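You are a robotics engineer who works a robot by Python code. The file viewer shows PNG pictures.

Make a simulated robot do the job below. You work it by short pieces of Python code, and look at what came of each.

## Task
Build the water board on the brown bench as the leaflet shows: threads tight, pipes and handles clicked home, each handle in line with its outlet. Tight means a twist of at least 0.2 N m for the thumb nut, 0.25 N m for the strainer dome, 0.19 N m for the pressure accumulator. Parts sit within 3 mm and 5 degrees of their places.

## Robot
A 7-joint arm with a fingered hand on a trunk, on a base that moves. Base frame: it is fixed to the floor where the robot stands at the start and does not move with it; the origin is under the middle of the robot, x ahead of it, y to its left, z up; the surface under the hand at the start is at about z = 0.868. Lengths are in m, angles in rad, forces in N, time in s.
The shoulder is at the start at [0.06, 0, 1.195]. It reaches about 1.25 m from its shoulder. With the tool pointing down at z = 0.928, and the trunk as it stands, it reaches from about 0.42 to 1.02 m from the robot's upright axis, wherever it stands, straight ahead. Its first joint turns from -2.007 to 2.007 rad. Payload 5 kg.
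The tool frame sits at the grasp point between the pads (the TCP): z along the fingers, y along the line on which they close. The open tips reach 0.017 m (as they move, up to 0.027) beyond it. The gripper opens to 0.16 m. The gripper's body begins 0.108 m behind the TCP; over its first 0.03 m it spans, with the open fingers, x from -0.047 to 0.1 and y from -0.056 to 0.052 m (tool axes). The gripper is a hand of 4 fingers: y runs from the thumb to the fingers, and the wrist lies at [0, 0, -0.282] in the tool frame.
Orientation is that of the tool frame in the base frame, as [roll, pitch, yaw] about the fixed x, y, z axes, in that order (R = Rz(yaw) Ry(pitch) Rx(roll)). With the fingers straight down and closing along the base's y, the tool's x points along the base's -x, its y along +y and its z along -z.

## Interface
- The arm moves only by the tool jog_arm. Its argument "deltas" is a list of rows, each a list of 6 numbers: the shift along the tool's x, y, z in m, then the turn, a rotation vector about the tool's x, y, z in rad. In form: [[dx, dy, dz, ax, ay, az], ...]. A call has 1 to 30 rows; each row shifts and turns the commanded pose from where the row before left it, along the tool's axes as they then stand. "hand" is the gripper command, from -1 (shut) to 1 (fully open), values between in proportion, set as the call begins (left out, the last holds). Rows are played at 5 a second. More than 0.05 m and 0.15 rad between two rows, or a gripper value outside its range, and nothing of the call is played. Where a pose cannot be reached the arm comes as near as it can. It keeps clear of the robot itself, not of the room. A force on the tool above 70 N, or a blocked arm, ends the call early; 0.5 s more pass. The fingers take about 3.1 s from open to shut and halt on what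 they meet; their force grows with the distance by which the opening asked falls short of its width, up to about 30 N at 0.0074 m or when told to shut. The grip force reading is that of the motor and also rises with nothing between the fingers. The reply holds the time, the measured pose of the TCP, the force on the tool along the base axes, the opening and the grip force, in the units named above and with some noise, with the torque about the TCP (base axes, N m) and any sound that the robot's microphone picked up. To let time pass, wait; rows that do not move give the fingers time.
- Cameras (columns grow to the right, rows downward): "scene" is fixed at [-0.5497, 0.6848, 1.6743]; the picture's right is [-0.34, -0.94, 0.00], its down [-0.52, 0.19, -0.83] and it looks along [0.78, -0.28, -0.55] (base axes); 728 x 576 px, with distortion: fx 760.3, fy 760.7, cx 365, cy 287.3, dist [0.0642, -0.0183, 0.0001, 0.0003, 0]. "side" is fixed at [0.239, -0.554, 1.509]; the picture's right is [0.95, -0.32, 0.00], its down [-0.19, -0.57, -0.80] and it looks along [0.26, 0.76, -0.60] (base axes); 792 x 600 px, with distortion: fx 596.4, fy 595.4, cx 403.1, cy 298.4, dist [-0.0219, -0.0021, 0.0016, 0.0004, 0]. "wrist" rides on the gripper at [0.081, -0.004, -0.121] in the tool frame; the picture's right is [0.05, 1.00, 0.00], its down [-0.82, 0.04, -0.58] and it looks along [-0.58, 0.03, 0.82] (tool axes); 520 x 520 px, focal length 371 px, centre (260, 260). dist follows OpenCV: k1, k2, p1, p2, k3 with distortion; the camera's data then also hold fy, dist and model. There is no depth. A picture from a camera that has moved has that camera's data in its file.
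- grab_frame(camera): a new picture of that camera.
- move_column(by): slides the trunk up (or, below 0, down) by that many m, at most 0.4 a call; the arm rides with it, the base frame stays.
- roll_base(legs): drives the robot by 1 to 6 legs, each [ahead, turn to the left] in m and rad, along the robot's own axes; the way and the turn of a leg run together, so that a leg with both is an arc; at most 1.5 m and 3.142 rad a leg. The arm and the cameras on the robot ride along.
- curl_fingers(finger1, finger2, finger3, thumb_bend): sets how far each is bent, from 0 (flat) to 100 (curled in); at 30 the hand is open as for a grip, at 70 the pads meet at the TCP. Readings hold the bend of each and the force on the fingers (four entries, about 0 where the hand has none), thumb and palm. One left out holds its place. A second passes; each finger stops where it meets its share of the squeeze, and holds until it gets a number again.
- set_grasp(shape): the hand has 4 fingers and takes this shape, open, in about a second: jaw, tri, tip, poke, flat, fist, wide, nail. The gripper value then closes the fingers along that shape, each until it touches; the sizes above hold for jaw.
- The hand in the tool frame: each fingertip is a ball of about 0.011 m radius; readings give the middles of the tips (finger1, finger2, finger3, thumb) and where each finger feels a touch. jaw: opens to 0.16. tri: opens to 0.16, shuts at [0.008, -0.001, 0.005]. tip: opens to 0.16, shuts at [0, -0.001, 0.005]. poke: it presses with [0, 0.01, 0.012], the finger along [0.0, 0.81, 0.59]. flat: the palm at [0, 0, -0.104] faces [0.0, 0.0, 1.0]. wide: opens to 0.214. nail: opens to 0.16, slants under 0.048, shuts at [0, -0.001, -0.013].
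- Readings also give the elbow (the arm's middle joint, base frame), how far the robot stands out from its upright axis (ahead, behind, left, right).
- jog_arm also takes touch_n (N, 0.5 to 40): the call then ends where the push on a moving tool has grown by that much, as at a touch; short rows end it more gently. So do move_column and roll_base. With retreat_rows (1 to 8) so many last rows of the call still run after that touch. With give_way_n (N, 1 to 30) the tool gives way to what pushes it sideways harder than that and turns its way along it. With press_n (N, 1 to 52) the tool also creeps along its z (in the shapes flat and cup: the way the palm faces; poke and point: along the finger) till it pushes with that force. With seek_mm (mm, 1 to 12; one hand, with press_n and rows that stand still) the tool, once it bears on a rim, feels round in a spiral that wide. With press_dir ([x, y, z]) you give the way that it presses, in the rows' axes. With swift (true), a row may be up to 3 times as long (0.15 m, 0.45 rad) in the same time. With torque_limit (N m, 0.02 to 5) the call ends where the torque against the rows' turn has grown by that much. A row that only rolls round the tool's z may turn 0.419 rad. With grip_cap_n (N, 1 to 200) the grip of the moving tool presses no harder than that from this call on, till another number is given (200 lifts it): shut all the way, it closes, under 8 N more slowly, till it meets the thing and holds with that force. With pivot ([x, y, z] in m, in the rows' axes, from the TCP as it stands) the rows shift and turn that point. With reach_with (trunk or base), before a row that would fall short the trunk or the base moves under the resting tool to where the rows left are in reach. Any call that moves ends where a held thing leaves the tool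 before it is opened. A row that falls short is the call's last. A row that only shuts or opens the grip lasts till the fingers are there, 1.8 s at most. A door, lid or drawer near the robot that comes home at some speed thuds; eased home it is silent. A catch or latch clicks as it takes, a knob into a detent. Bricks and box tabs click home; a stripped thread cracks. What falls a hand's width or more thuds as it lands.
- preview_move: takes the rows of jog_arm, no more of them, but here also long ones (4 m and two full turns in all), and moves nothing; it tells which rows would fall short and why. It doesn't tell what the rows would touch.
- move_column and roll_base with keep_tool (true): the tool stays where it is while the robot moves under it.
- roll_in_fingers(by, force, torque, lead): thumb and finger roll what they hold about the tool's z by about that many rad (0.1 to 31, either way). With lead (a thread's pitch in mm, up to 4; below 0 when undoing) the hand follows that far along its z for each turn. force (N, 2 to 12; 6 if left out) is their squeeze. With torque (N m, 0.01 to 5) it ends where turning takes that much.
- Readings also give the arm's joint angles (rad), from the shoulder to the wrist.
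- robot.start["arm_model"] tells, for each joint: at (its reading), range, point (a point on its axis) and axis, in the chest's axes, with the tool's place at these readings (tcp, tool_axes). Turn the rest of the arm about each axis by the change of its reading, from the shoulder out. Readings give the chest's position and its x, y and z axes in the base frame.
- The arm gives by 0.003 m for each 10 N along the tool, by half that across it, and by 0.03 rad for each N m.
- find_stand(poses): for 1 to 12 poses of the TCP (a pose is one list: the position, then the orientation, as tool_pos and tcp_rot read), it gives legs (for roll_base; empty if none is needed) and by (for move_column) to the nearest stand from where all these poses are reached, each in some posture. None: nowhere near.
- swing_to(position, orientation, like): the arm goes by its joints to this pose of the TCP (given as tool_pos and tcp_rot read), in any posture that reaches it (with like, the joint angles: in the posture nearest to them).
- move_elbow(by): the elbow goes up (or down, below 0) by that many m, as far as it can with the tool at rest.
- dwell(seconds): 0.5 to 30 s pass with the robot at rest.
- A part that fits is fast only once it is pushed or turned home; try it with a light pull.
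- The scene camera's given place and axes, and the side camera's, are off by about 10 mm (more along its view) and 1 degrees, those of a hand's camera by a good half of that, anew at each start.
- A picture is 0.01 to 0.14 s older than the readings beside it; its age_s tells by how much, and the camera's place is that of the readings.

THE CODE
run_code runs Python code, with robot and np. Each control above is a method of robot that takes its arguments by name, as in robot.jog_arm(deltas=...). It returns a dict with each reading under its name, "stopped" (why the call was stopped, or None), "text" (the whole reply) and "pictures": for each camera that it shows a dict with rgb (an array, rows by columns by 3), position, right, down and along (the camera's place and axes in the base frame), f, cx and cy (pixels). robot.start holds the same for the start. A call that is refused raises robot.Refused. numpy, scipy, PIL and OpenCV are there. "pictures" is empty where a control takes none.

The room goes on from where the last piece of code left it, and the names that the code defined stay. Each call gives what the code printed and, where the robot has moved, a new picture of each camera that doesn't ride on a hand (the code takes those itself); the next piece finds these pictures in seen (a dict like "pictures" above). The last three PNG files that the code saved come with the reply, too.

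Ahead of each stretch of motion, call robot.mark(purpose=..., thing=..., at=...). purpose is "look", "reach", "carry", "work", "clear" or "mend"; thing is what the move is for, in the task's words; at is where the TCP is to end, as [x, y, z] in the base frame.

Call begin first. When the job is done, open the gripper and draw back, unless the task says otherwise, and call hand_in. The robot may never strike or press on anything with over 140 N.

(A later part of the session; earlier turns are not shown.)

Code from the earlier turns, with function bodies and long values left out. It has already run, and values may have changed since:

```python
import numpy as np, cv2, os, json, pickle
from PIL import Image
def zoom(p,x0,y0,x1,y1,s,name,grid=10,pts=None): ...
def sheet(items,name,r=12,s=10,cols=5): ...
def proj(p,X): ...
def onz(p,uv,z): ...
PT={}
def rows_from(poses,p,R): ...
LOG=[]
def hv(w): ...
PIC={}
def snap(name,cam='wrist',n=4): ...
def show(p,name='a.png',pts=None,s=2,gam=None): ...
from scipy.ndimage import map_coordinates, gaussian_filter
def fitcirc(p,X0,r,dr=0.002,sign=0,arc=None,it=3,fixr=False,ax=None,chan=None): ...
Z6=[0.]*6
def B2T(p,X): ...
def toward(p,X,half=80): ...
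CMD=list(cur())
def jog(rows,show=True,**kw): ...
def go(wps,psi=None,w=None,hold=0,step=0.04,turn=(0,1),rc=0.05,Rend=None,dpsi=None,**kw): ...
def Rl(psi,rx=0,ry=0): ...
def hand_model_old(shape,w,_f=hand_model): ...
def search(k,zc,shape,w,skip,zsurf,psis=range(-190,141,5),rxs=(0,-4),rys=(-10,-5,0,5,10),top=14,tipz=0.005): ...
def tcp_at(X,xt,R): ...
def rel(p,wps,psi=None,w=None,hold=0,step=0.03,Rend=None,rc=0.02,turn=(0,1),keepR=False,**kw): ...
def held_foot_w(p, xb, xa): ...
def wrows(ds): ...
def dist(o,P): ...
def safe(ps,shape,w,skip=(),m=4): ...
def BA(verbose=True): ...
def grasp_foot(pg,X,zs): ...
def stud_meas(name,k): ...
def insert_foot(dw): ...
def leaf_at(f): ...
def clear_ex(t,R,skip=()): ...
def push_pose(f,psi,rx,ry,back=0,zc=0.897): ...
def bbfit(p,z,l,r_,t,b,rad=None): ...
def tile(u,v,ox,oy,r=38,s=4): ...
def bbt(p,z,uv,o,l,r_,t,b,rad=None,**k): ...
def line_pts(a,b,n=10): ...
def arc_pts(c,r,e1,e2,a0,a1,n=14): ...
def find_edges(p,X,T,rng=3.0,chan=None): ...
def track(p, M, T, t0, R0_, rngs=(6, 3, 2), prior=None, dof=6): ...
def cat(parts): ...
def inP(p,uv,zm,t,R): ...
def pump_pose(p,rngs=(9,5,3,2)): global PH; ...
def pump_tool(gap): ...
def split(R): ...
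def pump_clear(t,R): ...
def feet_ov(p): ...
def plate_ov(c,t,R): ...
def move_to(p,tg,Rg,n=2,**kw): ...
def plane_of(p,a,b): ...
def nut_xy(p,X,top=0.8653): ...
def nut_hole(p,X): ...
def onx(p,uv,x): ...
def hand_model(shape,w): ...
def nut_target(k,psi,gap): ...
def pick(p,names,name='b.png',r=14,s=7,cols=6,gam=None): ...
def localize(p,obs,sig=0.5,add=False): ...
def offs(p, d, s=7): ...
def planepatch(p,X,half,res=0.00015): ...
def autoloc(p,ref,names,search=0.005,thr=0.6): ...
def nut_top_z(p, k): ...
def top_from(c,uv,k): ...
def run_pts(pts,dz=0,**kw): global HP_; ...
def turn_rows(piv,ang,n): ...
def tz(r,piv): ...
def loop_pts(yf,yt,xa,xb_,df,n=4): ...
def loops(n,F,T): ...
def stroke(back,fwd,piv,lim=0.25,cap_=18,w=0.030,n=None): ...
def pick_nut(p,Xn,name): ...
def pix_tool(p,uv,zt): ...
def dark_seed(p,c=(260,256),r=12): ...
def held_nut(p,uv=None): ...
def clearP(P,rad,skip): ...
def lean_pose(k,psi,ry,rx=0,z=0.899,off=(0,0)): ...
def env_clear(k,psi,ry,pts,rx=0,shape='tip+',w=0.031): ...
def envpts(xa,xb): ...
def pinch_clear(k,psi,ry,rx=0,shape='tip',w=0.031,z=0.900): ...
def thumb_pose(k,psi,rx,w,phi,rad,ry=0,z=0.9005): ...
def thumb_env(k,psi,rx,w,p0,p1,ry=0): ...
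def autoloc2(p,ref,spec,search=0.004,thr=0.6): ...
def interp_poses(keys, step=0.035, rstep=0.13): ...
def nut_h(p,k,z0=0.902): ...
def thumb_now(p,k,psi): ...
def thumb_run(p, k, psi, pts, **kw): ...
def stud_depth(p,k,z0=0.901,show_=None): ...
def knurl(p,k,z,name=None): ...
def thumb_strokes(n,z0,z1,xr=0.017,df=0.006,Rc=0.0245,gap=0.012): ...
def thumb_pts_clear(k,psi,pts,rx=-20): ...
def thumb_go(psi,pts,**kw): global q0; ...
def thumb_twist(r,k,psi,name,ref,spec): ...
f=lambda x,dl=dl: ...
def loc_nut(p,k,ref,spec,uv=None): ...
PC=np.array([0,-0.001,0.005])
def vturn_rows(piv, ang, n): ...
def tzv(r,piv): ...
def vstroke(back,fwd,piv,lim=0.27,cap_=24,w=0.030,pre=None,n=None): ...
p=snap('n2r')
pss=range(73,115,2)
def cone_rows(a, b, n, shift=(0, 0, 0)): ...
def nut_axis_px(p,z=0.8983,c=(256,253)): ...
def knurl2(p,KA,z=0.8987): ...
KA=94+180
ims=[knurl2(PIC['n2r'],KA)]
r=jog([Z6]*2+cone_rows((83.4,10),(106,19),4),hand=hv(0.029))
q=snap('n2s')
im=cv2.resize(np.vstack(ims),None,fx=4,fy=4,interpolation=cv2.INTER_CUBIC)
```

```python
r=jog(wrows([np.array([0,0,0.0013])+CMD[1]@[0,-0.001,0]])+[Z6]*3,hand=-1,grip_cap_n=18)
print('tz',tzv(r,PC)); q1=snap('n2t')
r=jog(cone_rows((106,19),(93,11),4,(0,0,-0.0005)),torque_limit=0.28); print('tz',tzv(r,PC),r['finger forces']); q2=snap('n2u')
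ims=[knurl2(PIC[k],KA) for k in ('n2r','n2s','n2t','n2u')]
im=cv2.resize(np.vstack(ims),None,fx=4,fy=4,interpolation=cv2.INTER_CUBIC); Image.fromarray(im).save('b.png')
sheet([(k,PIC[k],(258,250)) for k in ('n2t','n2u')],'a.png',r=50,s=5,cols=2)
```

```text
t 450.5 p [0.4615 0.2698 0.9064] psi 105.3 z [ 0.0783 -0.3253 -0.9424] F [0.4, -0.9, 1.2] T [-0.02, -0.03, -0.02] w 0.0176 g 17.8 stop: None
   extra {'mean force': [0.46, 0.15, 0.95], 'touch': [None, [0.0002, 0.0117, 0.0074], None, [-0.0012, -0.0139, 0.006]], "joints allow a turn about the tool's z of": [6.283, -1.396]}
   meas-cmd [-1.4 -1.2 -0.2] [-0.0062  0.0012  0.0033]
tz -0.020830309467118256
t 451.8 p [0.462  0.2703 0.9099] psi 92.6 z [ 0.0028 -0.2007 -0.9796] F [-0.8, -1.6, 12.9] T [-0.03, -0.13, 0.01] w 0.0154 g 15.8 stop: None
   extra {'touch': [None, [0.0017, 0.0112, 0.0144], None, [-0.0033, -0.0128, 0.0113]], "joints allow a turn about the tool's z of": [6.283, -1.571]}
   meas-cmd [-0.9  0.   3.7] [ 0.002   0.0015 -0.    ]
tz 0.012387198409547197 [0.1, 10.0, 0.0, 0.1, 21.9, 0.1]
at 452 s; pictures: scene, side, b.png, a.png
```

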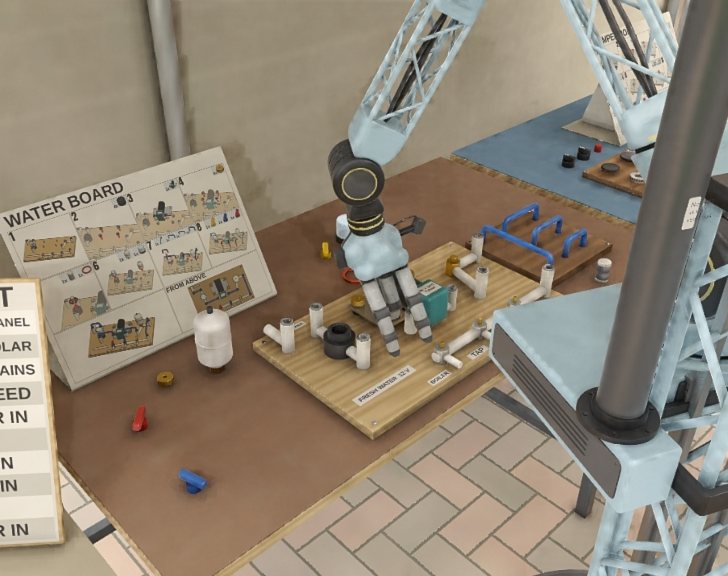

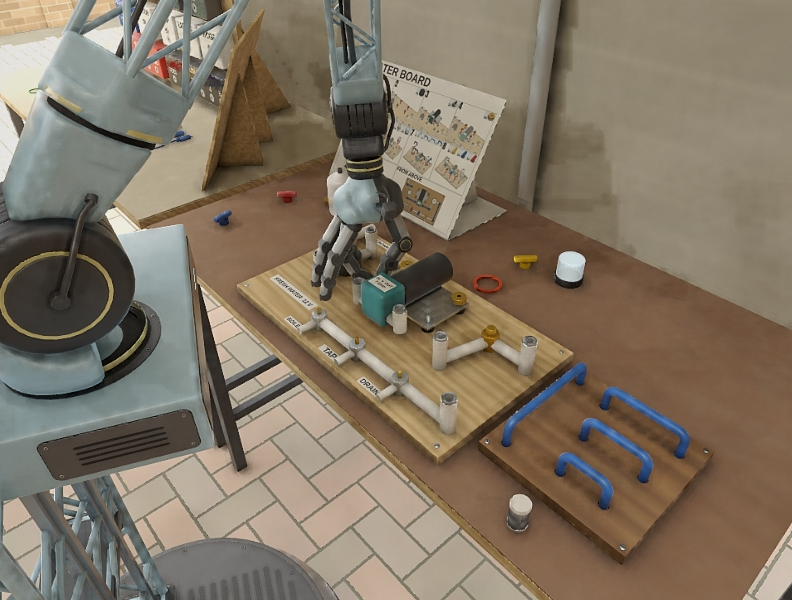

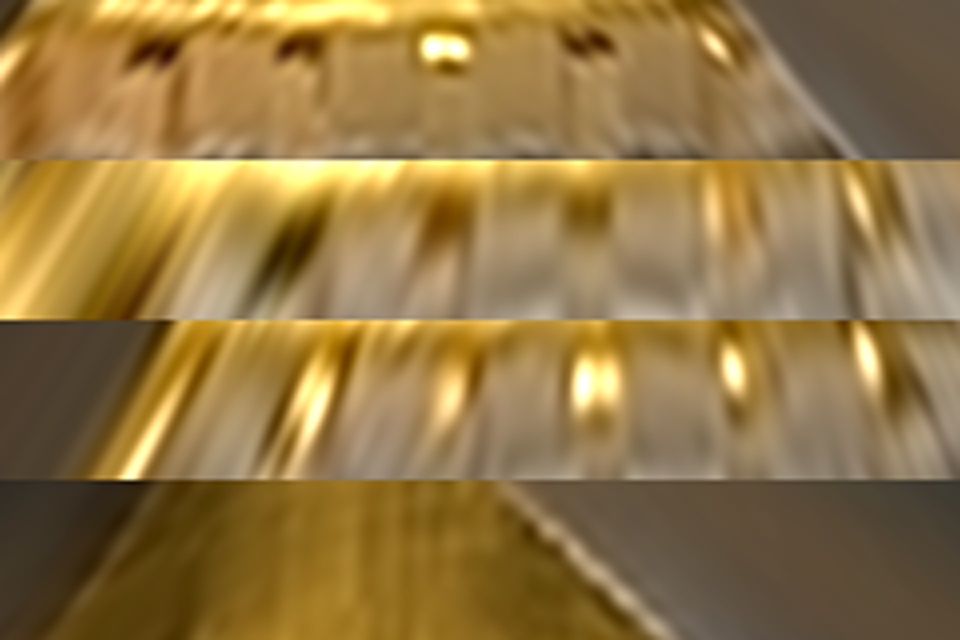

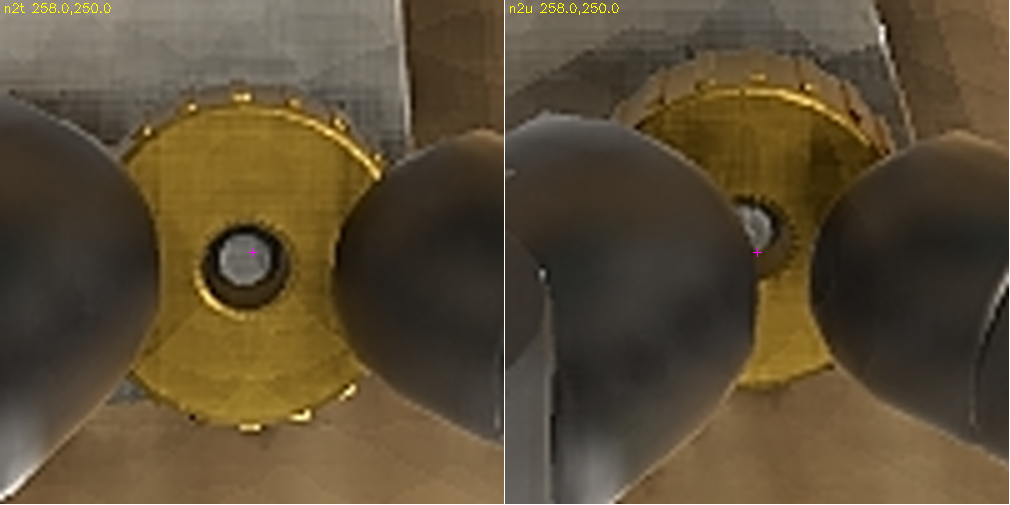

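```python
def knurl3(p,KA,uv=None,z=0.8987):
    X0=onz(p,uv,z) if uv is not None else np.r_[nut_axis_px(p)[:2],z]
    th=np.radians(np.arange(-60,60,0.5)+KA); zz=np.linspace(z-0.0095,z+0.002,40)
    P=np.r_[X0[:2],0]+np.stack([0.0131*np.cos(th)[None]+0*zz[:,None],0.0131*np.sin(th)[None]+0*zz[:,None],zz[:,None]+0*th[None]],-1)
    uv=proj(p,P); im=np.stack([map_coordinates(p['rgb'][...,c].astype(np.float32),[uv[...,1],uv[...,0]],order=3) for c in range(3)],-1)
    return np.clip(im[::-1]*1.5,0,255).astype(np.uint8)
uvu=(258+(752-757)/5,250+(235-253)/5)
ims=[knurl3(PIC['n2p'],KA,(247.6,234.5)),knurl3(PIC['n2q'],KA),knurl3(PIC['n2r'],KA),knurl3(PIC['n2t'],KA),knurl3(PIC['n2u'],KA,uvu)]
im=cv2.resize(np.vstack(ims),None,fx=4,fy=4,interpolation=cv2.INTER_CUBIC); Image.fromarray(im).save('b.png')
S=hand_model('tip',0.02)
pss=range(75,107,2); print('           ',' '.join('%4d'%a for a in pss))
for shp in ('tip','tip+'):
  for rx in (0,4,8):
    for ry in (0,4):
        row=[pinch_clear('stNL',a,ry,rx,shape=shp,w=0.024,z=0.899-0.0004*rx) for a in pss]; print(shp.ljust(4),'%d %d   '%(rx,ry),' '.join('%4.0f'%v[0] for v in row), row[1][1],row[-6][1],row[-1][1])
```

```text
75   77   79   81   83   85   87   89   91   93   95   97   99  101  103  105
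tip  0 0      -5   -2    2    3    4    5    7    8    5    3    2    1   -0   -2   -2   -3 sStrOut v1 pL
tip  0 4      -5   -2    1    4    6    7    8    8    6    4    3    2    2    1    0   -1 sStrOut v1 pL
tip  4 0      -5   -2    2    5    6    7    8    6    5    2    0   -3   -7  -11  -12  -11 sStrOut v1 v1s
tip  4 4      -5   -2    1    4    8    8    8    7    5    3    1   -1   -6   -9  -10  -10 sStrOut v1 v1s
tip  8 0      -5   -2    2    4    4    4    4    1   -2   -5   -8  -11  -11  -11  -14  -11 sStrOut v1 v1
tip  8 4      -8   -4   -0    1    1    1    1    1   -0   -2   -6   -9   -9  -10  -14  -11 sStrOut v1 v1s
tip+ 0 0      -1    1    2    3    4    5    7    8    8    6    5    2   -0   -2   -2   -3 motor pL pL
tip+ 0 4      -4   -1    2    5    6    7    8   10    9    8    6    4    2    1    0   -1 sStrOut pL pL
tip+ 4 0      -3    1    4    5    6    7    8    9    6    2    0   -3   -7  -11  -12  -11 sStrOut v1 v1s
tip+ 4 4      -5   -2    1    4    8    8   10   10    8    5    2   -1   -6   -9  -10  -10 sStrOut v1 v1s
tip+ 8 0      -5   -1    2    6    7    8    4    1   -2   -5   -8  -11  -11  -11  -14  -11 sStrOut v1 v1
tip+ 8 4      -8   -4   -0    4    7   10    6    3   -0   -2   -6   -9   -9  -10  -14  -11 sStrOut v1 v1s
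at 452 s; pictures: b.png
```

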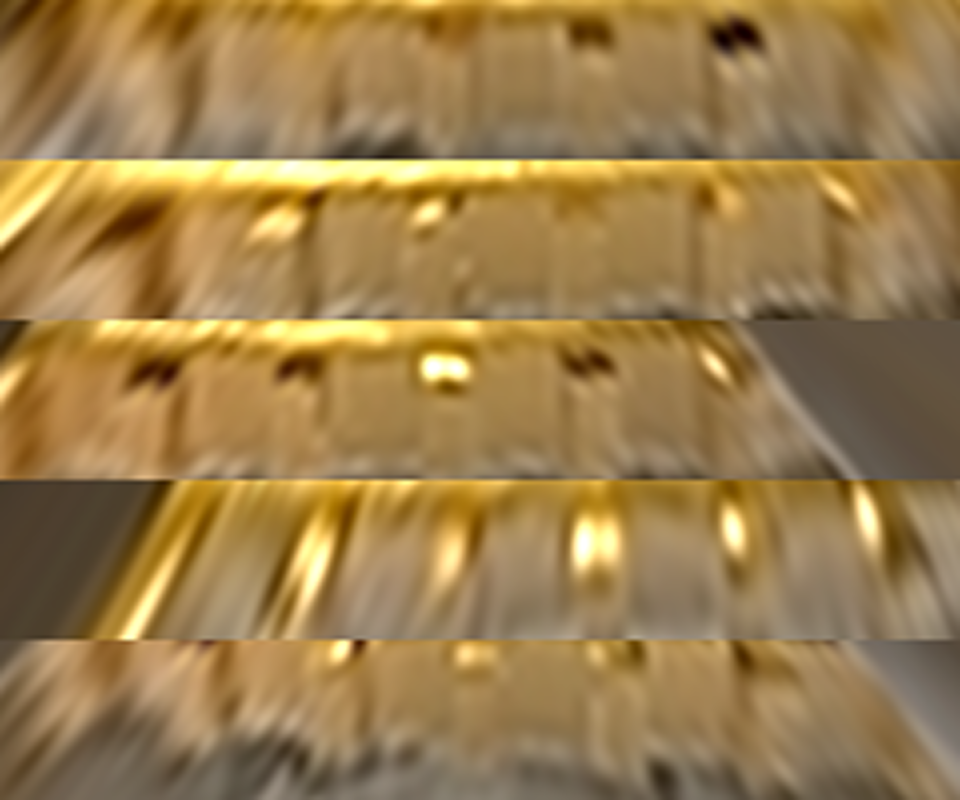

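```python
robot.mark(purpose='mend',thing='thumb nut',at=[*map(float,PT['stNL'][:2]),0.904])
r=jog([Z6]*2+cone_rows((93,11),(96,2),3,(0,0,-0.001))+[Z6],hand=hv(0.030))
q=snap('n2v'); Xh=nut_axis_px(q); print(B2T(q,Xh)*1000,r.get('touch'),stud_depth(q,'stNL',0.899)); show(q,'a.png')
for k in ('n4x','n4y','n3j'): print(k,proj(PIC[k],nut_axis_px(PIC[k])))
print('now',proj(q,Xh))
```

```text
t 454.9 p [0.4628 0.27   0.9057] psi 95.7 z [-0.0001 -0.0452 -0.999 ] F [-0.1, -0.4, -0.4] T [-0.01, 0.02, 0.0] w 0.0293 g 0.0 stop: None
   extra {"joints allow a turn about the tool's z of": [6.283, -1.396]}
   meas-cmd [ 0.1  0.6 -0.6] [ 0.0044  0.0012 -0.0006]
[-1.1031 -1.1696  6.6623] None (np.float64(2.65), np.float64(31.2), 124)
n4x [263.1878 255.8352]
n4y [261.0992 253.7157]
n3j [263.0169 251.2087]
now [257.8645 254.8693]
at 455 s; pictures: scene, side, a.png
```

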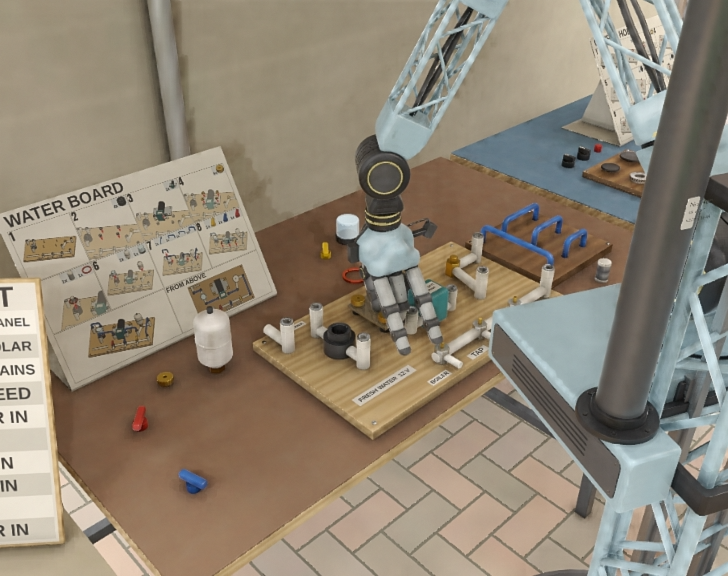

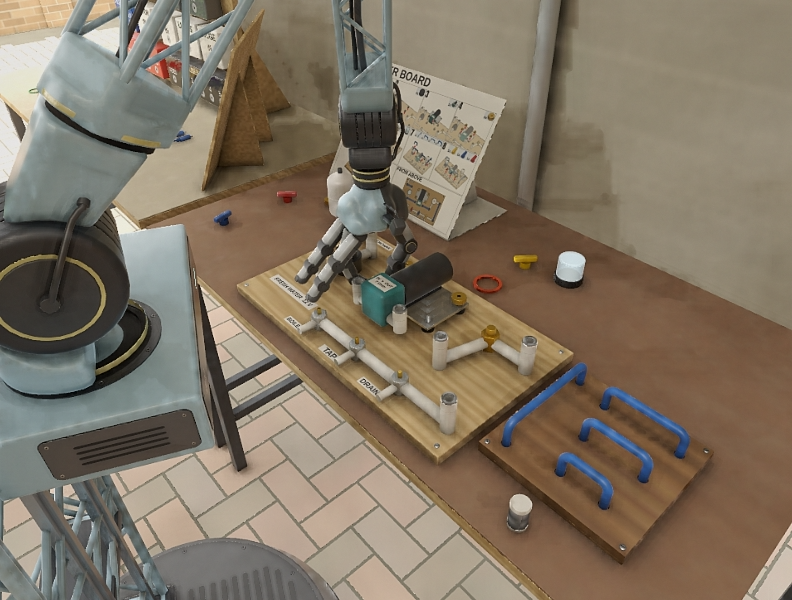

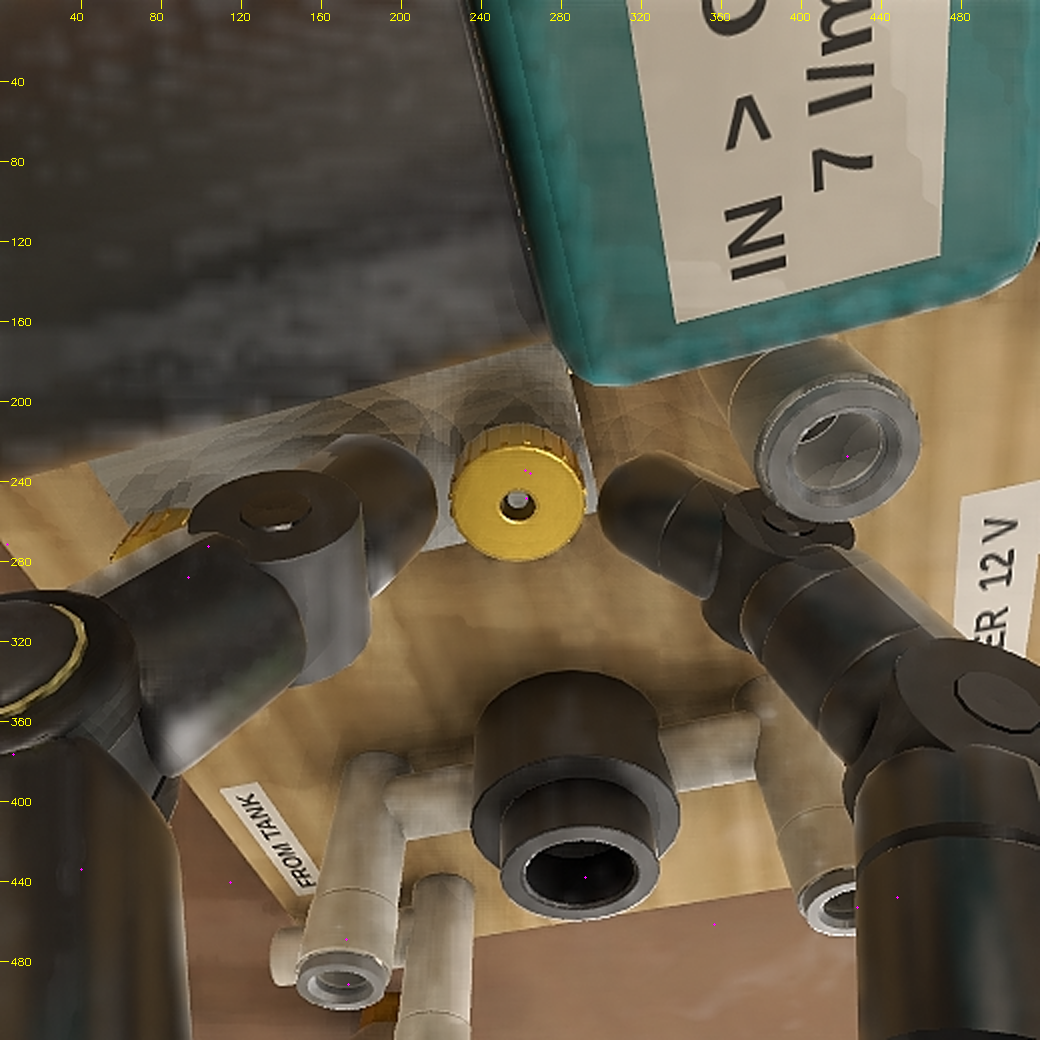

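```python
robot.mark(purpose='work',thing='thumb nut',at=[*map(float,PT['stNL'][:2]),0.904])
r=jog([[-0.0006,0,0.0018,0,0,0]]+[Z6]*3,hand=-1,grip_cap_n=18)
print('tz',tzv(r,PC),r['finger forces']); snap('n2w0')
ks=['n2v','n2w0']
for i in range(3):
    r=jog(vturn_rows(PC,0.093,2),torque_limit=0.28); print('tz',tzv(r,PC),r['finger forces'],r['fingertips'][1],r['fingertips'][3]); snap('n2w%d'%(i+1)); ks.append('n2w%d'%(i+1))
    if tzv(r,PC)>0.27 or r['wrist_force'][2]>8: break
ims=[knurl3(PIC[k],KA) for k in ks]
im=cv2.resize(np.vstack(ims),None,fx=4,fy=4,interpolation=cv2.INTER_CUBIC); Image.fromarray(im).save('b.png')
sheet([(k,PIC[k],(258,250)) for k in ks[1:]],'a.png',r=50,s=4,cols=2)
```

```text
t 456.3 p [0.4623 0.2699 0.9039] psi 95.8 z [-0.0086 -0.0401 -0.9992] F [-0.4, 0.1, 2.5] T [-0.03, 0.03, -0.06] w 0.0139 g 18.2 stop: None
   extra {'mean force': [-0.13, 0.34, 3.3], 'touch': [None, [0.0, 0.0105, 0.0064], None, [-0.0002, -0.0118, 0.0042]], "joints allow a turn about the tool's z of": [6.283, -1.396]}
   meas-cmd [-0.4 -0.2 -0.4] [-0.0046 -0.005  -0.0025]
tz -0.060310773113098765 [0.1, 16.0, 0.0, 0.0, 15.9, 0.0]
t 457.2 p [0.4623 0.27   0.9041] psi 90.6 z [-0.0141 -0.0431 -0.999 ] F [0.3, -0.8, 0.0] T [-0.01, 0.02, 0.11] w 0.0138 g 17.7 stop: None
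   extra {'touch': [None, [0.0005, 0.0106, 0.0058], None, [-0.0005, -0.0119, 0.0042]], "joints allow a turn about the tool's z of": [6.283, -1.571]}
   meas-cmd [-0.3 -0.1 -0.1] [-0.0054  0.0002 -0.0038]
tz 0.11068170915408378 [0.0, 15.9, 0.0, 0.0, 15.7, 0.0] [-0.0003, 0.0149, 0.0059] [-0.0004, -0.0188, 0.0029]
t 458.1 p [0.4624 0.2704 0.904 ] psi 85.2 z [-0.0169 -0.0387 -0.9991] F [-0.3, -1.2, 0.9] T [-0.02, 0.03, 0.01] w 0.0139 g 18.0 stop: None
   extra {'touch': [None, [-0.0002, 0.0108, 0.0057], None, [0.0019, -0.0131, 0.0041]], "joints allow a turn about the tool's z of": [6.283, -1.571]}
   meas-cmd [-0.1  0.2 -0.2] [-0.0031 -0.0028 -0.0019]
tz 0.011177643083332316 [0.0, 15.9, 0.1, 0.1, 15.6, 0.1] [-0.0003, 0.0149, 0.0059] [-0.0004, -0.0188, 0.0029]
t 459.7 p [0.4638 0.2708 0.9045] psi 79.9 z [-0.0165 -0.0377 -0.9992] F [-0.5, 0.1, 0.1] T [-0.04, 0.25, 0.0] w 0.0159 g 18.0 stop: None
   extra {'touch': [None, [-0.0001, 0.0119, 0.0047], None, [0.0001, -0.0116, 0.0038]], "joints allow a turn about the tool's z of": [6.283, -1.745]}
   meas-cmd [1.3 0.5 0.4] [ 0.0017 -0.0021 -0.0014]
tz 9.183492439204165e-05 [0.0, 15.0, 0.0, 0.1, 15.4, 0.0] [-0.0004, 0.0162, 0.0053] [-0.0004, -0.0188, 0.0029]
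at 460 s; pictures: scene, side, b.png, a.png
```

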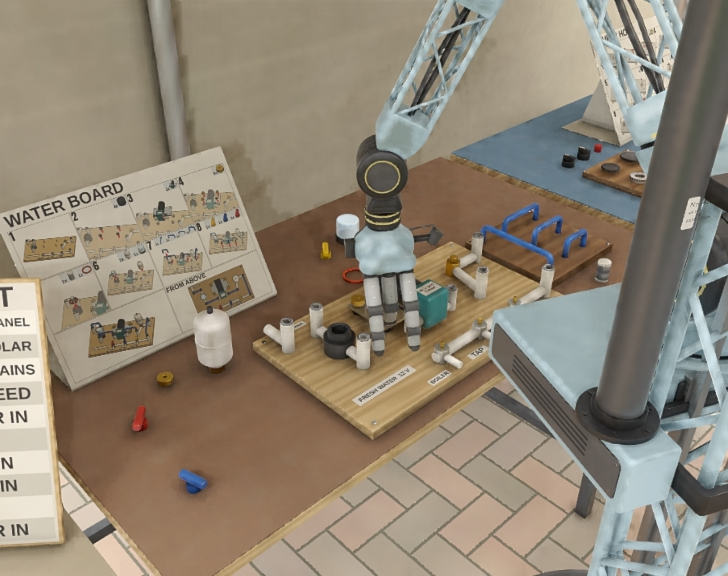

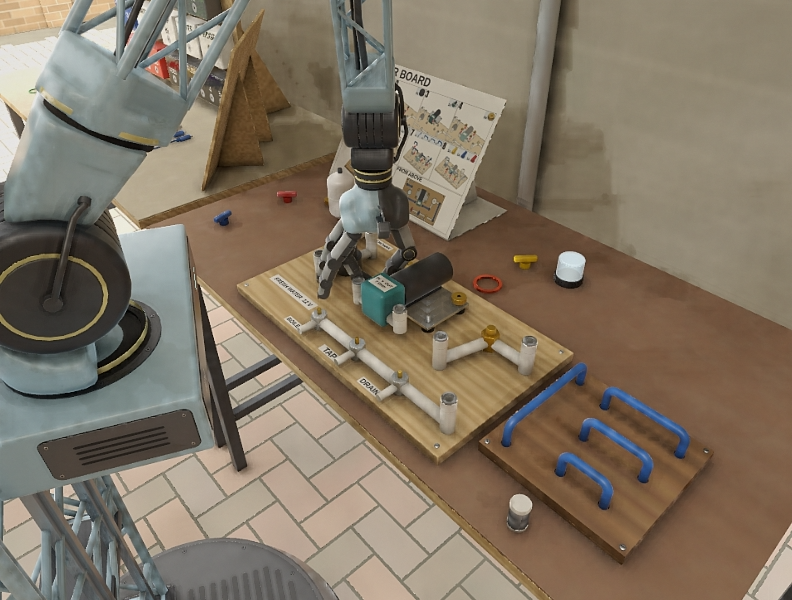

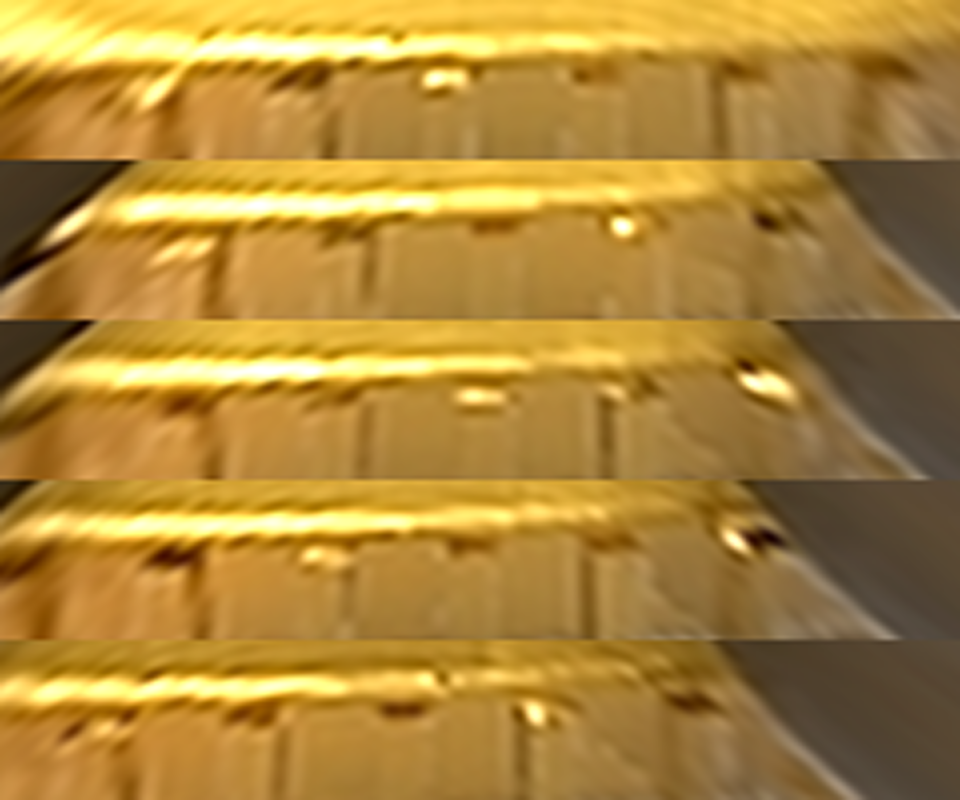

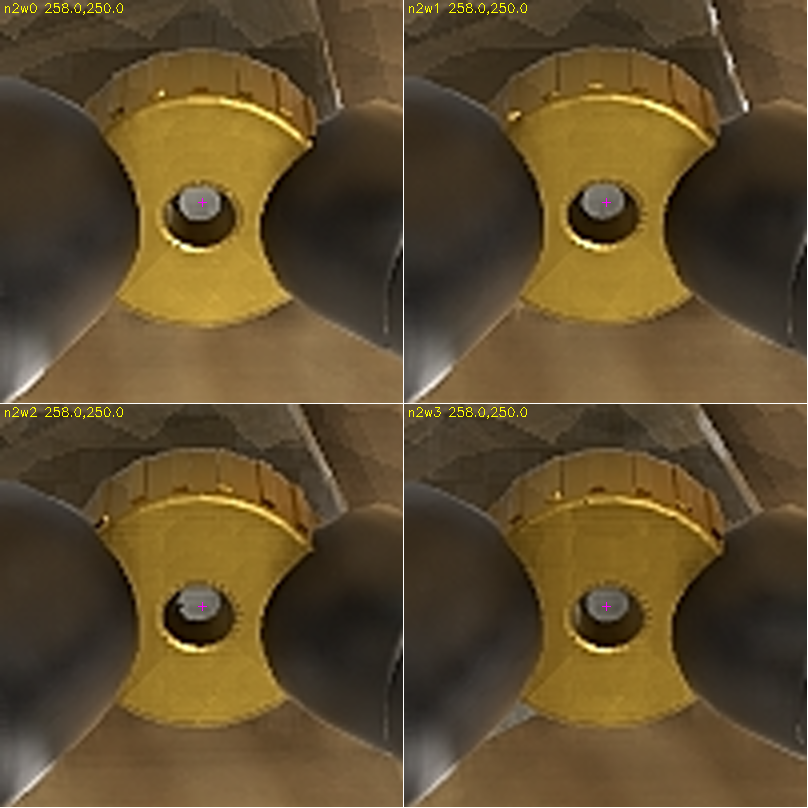

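```python
keys=set()
for l in LOG: keys|=set(l.keys())
print(keys)
import re
for l in LOG:
    if re.search('sound|crack|click|thud|slip|hear',l['text']): print(l['time'],[x for x in l['text'].split('\n') if re.search('sound|crack|click|thud|slip|hear',x)])
print(LOG[-1]['text'])
s_=snap('s','scene',4); d_=snap('d','side',4)
c=proj(s_,PT['stNL']); zoom(s_,c[0]-70,c[1]-60,c[0]+70,c[1]+60,7,'a.png',20)
c=proj(d_,PT['stNL']); zoom(d_,c[0]-70,c[1]-60,c[0]+70,c[1]+60,7,'b.png',20)
show(PIC['n2w3'],'c.png')
```

```text
{'joint angles', 'text', 'trunk travel left (down, up)', 'stands out', 'chest position', 'stopped in row 1', 'gripper_width', 'stopped', 'tool_pos', 'tcp_rot', 'stopped in row 8', 'bend', 'time', 'stopped in row 9', 'fingers rolled', 'chest axes', 'strokes', 'stopped in row 6', 'stopped in row 24', 'grip_force', 'elbow', 'fingertips', 'finger forces', 'robot x, y, heading', 'touch', 'stopped in row 13', 'ft_torque', 'wrist_force', 'stopped in row 7', 'mean force', "joints allow a turn about the tool's z of", 'shape'}
time: 459.7
tool_pos: [0.4638, 0.2708, 0.9045]
tcp_rot: [3.132, -0.04, -1.747]
wrist_force: [-0.5, 0.1, 0.1]
ft_torque: [-0.04, 0.25, 0.0]
gripper_width: 0.0159
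grip_force: 18.0
shape: tip
bend: [27.0, 68.0, 27.0, 66.0]
finger forces: [0.0, 15.0, 0.0, 0.1, 15.4, 0.0]
fingertips: [[0.0303, 0.0954, 0.0039], [-0.0004, 0.0162, 0.0053], [-0.0306, 0.0948, 0.0042], [-0.0004, -0.0188, 0.0029]]
touch: [-, [-0.0001, 0.0119, 0.0047], -, [0.0001, -0.0116, 0.0038]]
joint angles: [-0.173, 0.606, 0.503, 2.243, -0.677, 0.487, -1.74]
elbow: [0.3696, 0.072, 1.5861]
joints allow a turn about the tool's z of: [6.283, -1.745]
trunk travel left (down, up): [-0.552, 0.438]
robot x, y, heading: [0.0013, 0.0025, -0.004]
stands out: [0.541, 0.31, 0.35, 0.35]
chest position: [-0.0001, -0.0002, 1.1969]
chest axes: [[1.0, 0.0, 0.0003], [0.0, 1.0, 0.0], [-0.0003, 0.0, 1.0]]
at 460 s; pictures: a.png, b.png, c.png
```

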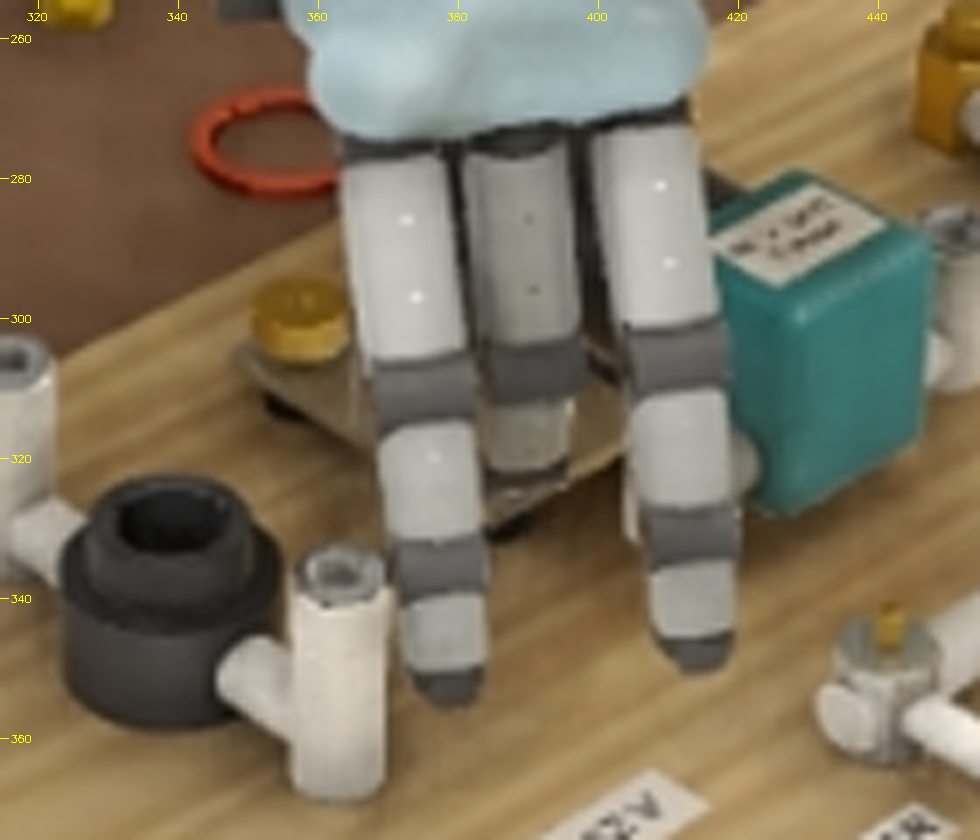

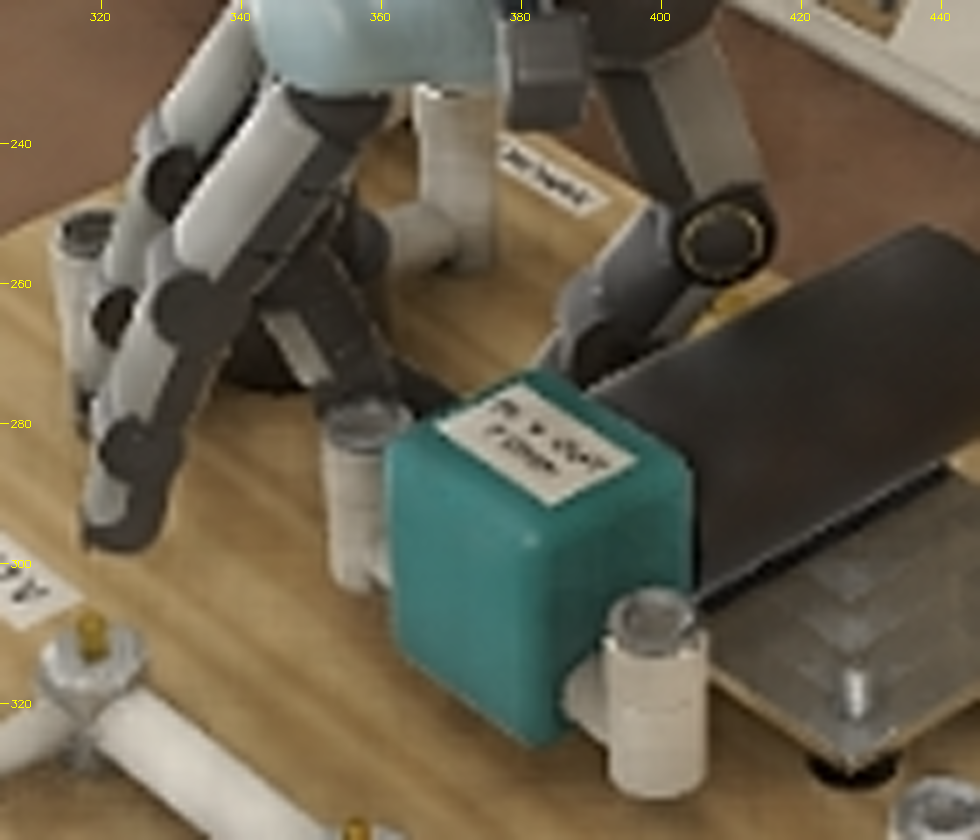

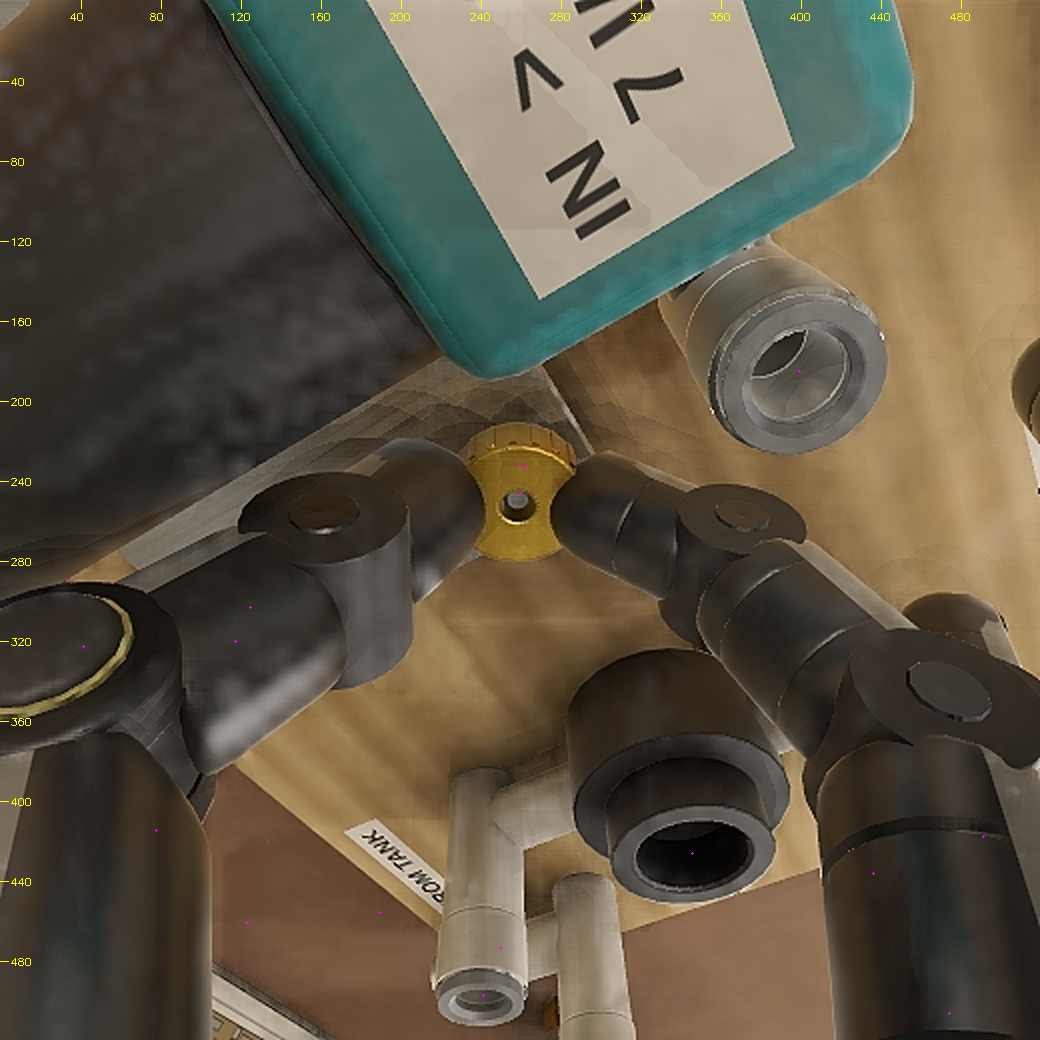

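```python
rows=vturn_rows(PC,-0.28,3); rows=[x+np.r_[0,0,-0.0005,0,0,0] for x in rows]
r=jog([Z6]*2+rows+[Z6]*2,hand=hv(0.031))
q=snap('n2x'); Xh=nut_axis_px(q); print(B2T(q,Xh)*1000,r['finger forces'])
r=jog([Z6]*4,hand=-1,grip_cap_n=18)
print('tz',tzv(r,PC),r['finger forces'],r['fingertips'][1],r['fingertips'][3]); snap('n2y')
ims=[knurl3(PIC[k],KA) for k in ('n2w3','n2x','n2y')]
im=cv2.resize(np.vstack(ims),None,fx=4,fy=4,interpolation=cv2.INTER_CUBIC); Image.fromarray(im).save('b.png')
```

```text
t 462.4 p [0.4635 0.2697 0.9046] psi 95.7 z [-0.0074 -0.0419 -0.9991] F [0.4, 0.3, 1.3] T [-0.01, -0.08, 0.03] w 0.0317 g 0.1 stop: None
   extra {'mean force': [0.49, -0.19, 1.29], "joints allow a turn about the tool's z of": [6.283, -1.396]}
   meas-cmd [ 0.7 -0.5 -1.1] [-0.0008 -0.0006  0.0019]
[-1.2109 -0.7884  6.3201] [0.0, 0.1, 0.0, 0.0, 0.0, 0.0]
t 464.1 p [0.4632 0.2695 0.9042] psi 95.5 z [-0.0096 -0.0421 -0.9991] F [-0.5, -0.8, 1.4] T [0.0, 0.02, -0.09] w 0.0165 g 17.9 stop: None
   extra {'mean force': [-0.12, -0.12, 1.0], 'touch': [None, [0.0011, 0.0119, 0.0048], None, [-0.0008, -0.0124, 0.0033]], "joints allow a turn about the tool's z of": [6.283, -1.396]}
   meas-cmd [ 0.2 -0.6 -1.2] [-0.0028 -0.0005  0.0065]
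tz -0.08987247290397998 [0.0, 15.5, 0.1, 0.0, 15.2, 0.0] [-0.0004, 0.0168, 0.0055] [0.0, -0.0186, 0.0023]
at 464 s; pictures: scene, side, b.png
```

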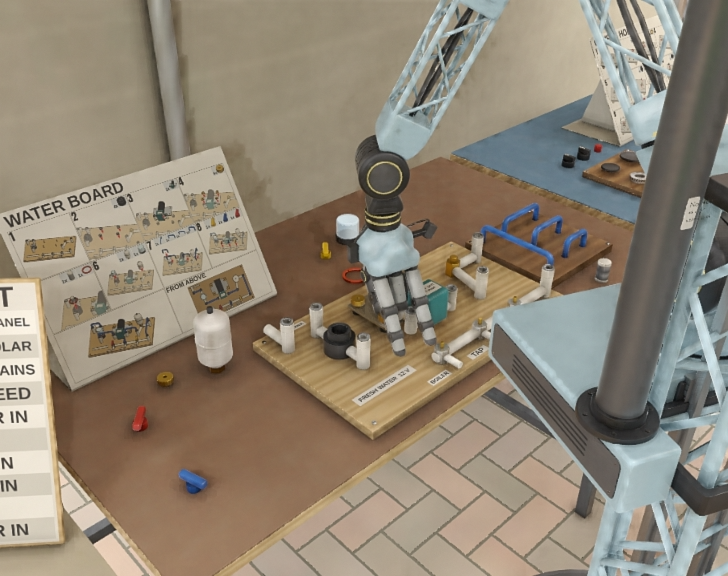

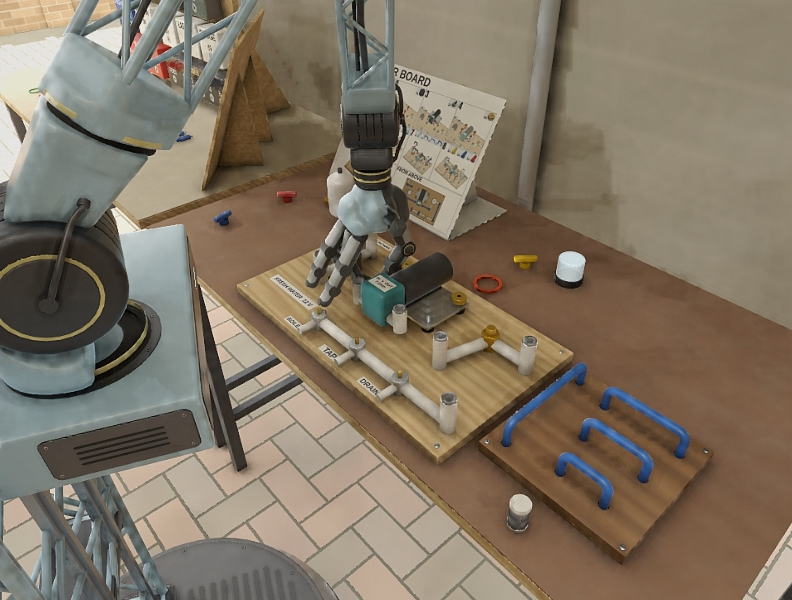

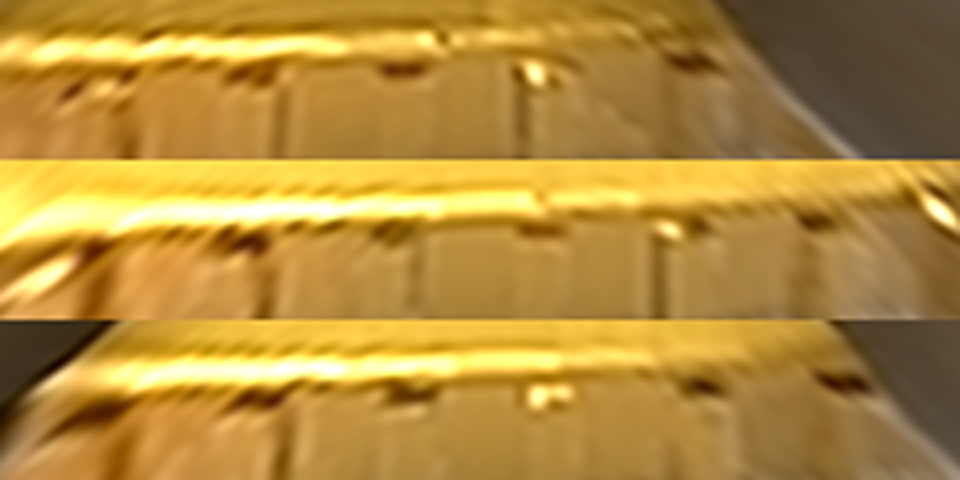

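```python
r=jog(vturn_rows(PC,0.255,3),torque_limit=0.28); print('tz',tzv(r,PC),r['finger forces']); snap('n2z0')
rows=vturn_rows(PC,-0.255,3); rows=[x+np.r_[0,0,-0.0007,0,0,0] for x in rows]
r=jog([Z6]*2+rows+[Z6]*2,hand=hv(0.031))
q=snap('n2z1'); Xh=nut_axis_px(q); print(B2T(q,Xh)*1000,r['finger forces'])
ims=[knurl3(PIC[k],KA) for k in ('n2x','n2y','n2z0','n2z1')]
im=cv2.resize(np.vstack(ims),None,fx=4,fy=4,interpolation=cv2.INTER_CUBIC); Image.fromarray(im).save('b.png')
if r['mean force'][2]<0.7:
    r=jog([Z6]*4,hand=-1,grip_cap_n=18)
    print('tz',tzv(r,PC),r['finger forces'],r['fingertips'][1],r['fingertips'][3]); snap('n2z2')
```

```text
t 465.3 p [0.463  0.2701 0.9041] psi 81.5 z [-0.0206 -0.0394 -0.999 ] F [-0.3, -0.5, 1.3] T [0.0, 0.02, 0.14] w 0.0162 g 18.0 stop: None
   extra {'touch': [None, [-0.0001, 0.0121, 0.005], None, [-0.0003, -0.012, 0.0044]], "joints allow a turn about the tool's z of": [6.283, -1.745]}
   meas-cmd [-0.1 -0.1 -1. ] [-0.0026  0.0008 -0.0071]
tz 0.1405462769146767 [0.1, 14.8, 0.0, 0.1, 14.8, 0.1]
t 468.2 p [0.4628 0.2704 0.9071] psi 95.6 z [-0.0102 -0.0452 -0.9989] F [0.0, 0.3, 0.9] T [0.01, 0.04, -0.02] w 0.0323 g 0.2 stop: None
   extra {'mean force': [0.24, -0.18, -0.22], "joints allow a turn about the tool's z of": [6.283, -1.396]}
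   meas-cmd [-0.2  0.4  0.1] [-0.0024  0.0024  0.0037]
[ 0.2092 -1.1207  7.04  ] [0.0, 0.1, 0.0, 0.0, 0.0, 0.0]
t 469.9 p [0.4626 0.2705 0.9072] psi 95.6 z [-0.0082 -0.045  -0.999 ] F [-0.5, -0.1, 0.4] T [-0.02, 0.01, -0.09] w 0.0213 g 17.8 stop: None
   extra {'mean force': [-0.49, -0.02, 0.3], 'touch': [None, [0.0021, 0.0121, 0.0069], None, [-0.0016, -0.0129, 0.0068]], "joints allow a turn about the tool's z of": [6.283, -1.396]}
   meas-cmd [-0.4  0.4  0.2] [0.0002 0.0018 0.0037]
tz -0.0899182356698278 [0.1, 15.4, 0.0, 0.1, 13.9, 0.0] [0.0, 0.0187, 0.0059] [-0.0004, -0.0215, 0.0026]
at 470 s; pictures: scene, side, b.png
```

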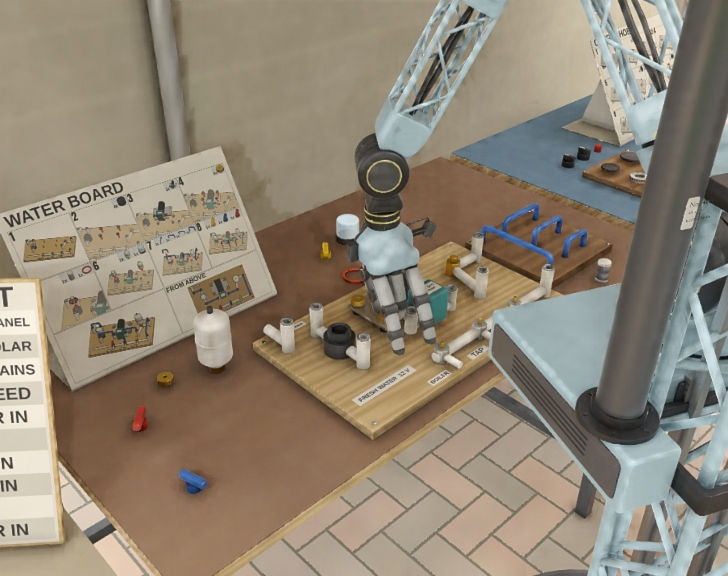

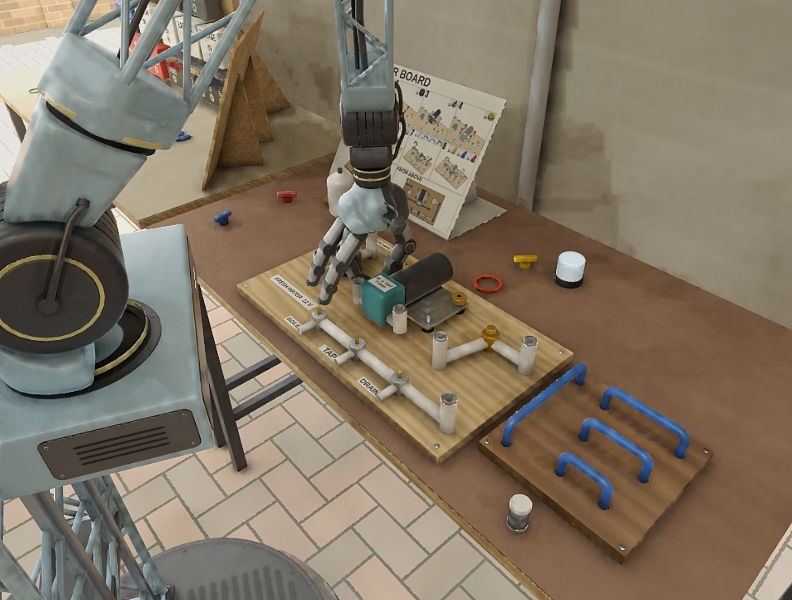

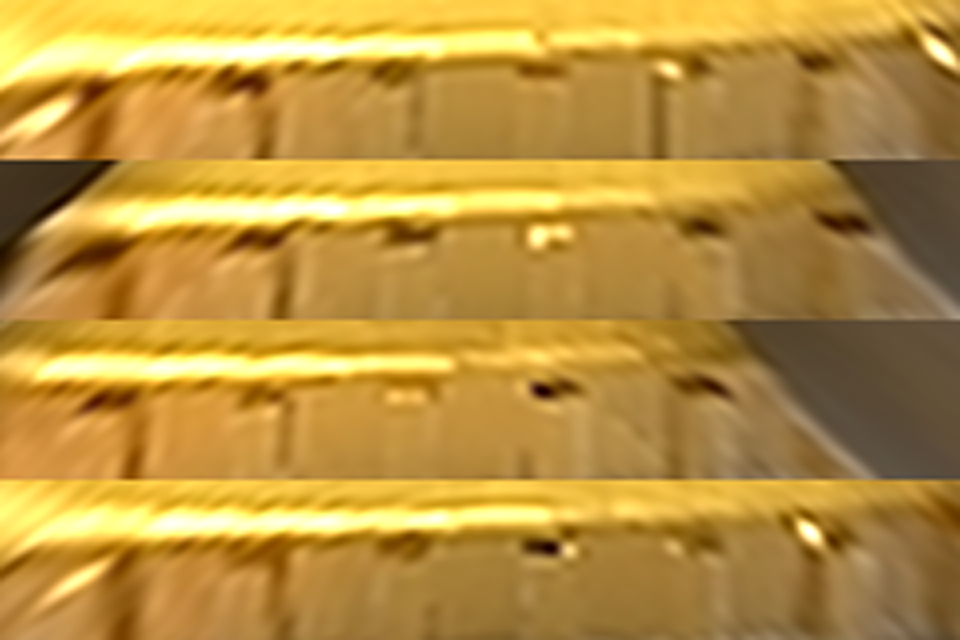

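```python
rows=vturn_rows(PC,0.26,5); rows=[x+np.r_[0,0,0.00015,0,0,0] for x in rows]
r=jog(rows,torque_limit=0.30); print('tz',tzv(r,PC),r['finger forces']); snap('n2z3')
ims=[knurl3(PIC[k],KA) for k in ('n2z1','n2z2','n2z3')]
im=cv2.resize(np.vstack(ims),None,fx=4,fy=4,interpolation=cv2.INTER_CUBIC); Image.fromarray(im).save('b.png')
```

```text
t 471.3 p [0.4619 0.2701 0.9082] psi 81.0 z [-0.0168 -0.0388 -0.9991] F [-0.3, -1.4, 5.8] T [-0.02, 0.02, 0.11] w 0.0197 g 18.1 stop: None
   extra {'touch': [None, [0.0003, 0.0111, 0.0084], None, [0.0001, -0.0132, 0.0076]], "joints allow a turn about the tool's z of": [6.283, -1.745]}
   meas-cmd [-1.  -0.3  1.9] [ 0.0024 -0.0016 -0.0032]
tz 0.11136996087518662 [0.1, 14.5, 0.1, 0.1, 14.1, 0.0]
at 471 s; pictures: scene, side, b.png
```

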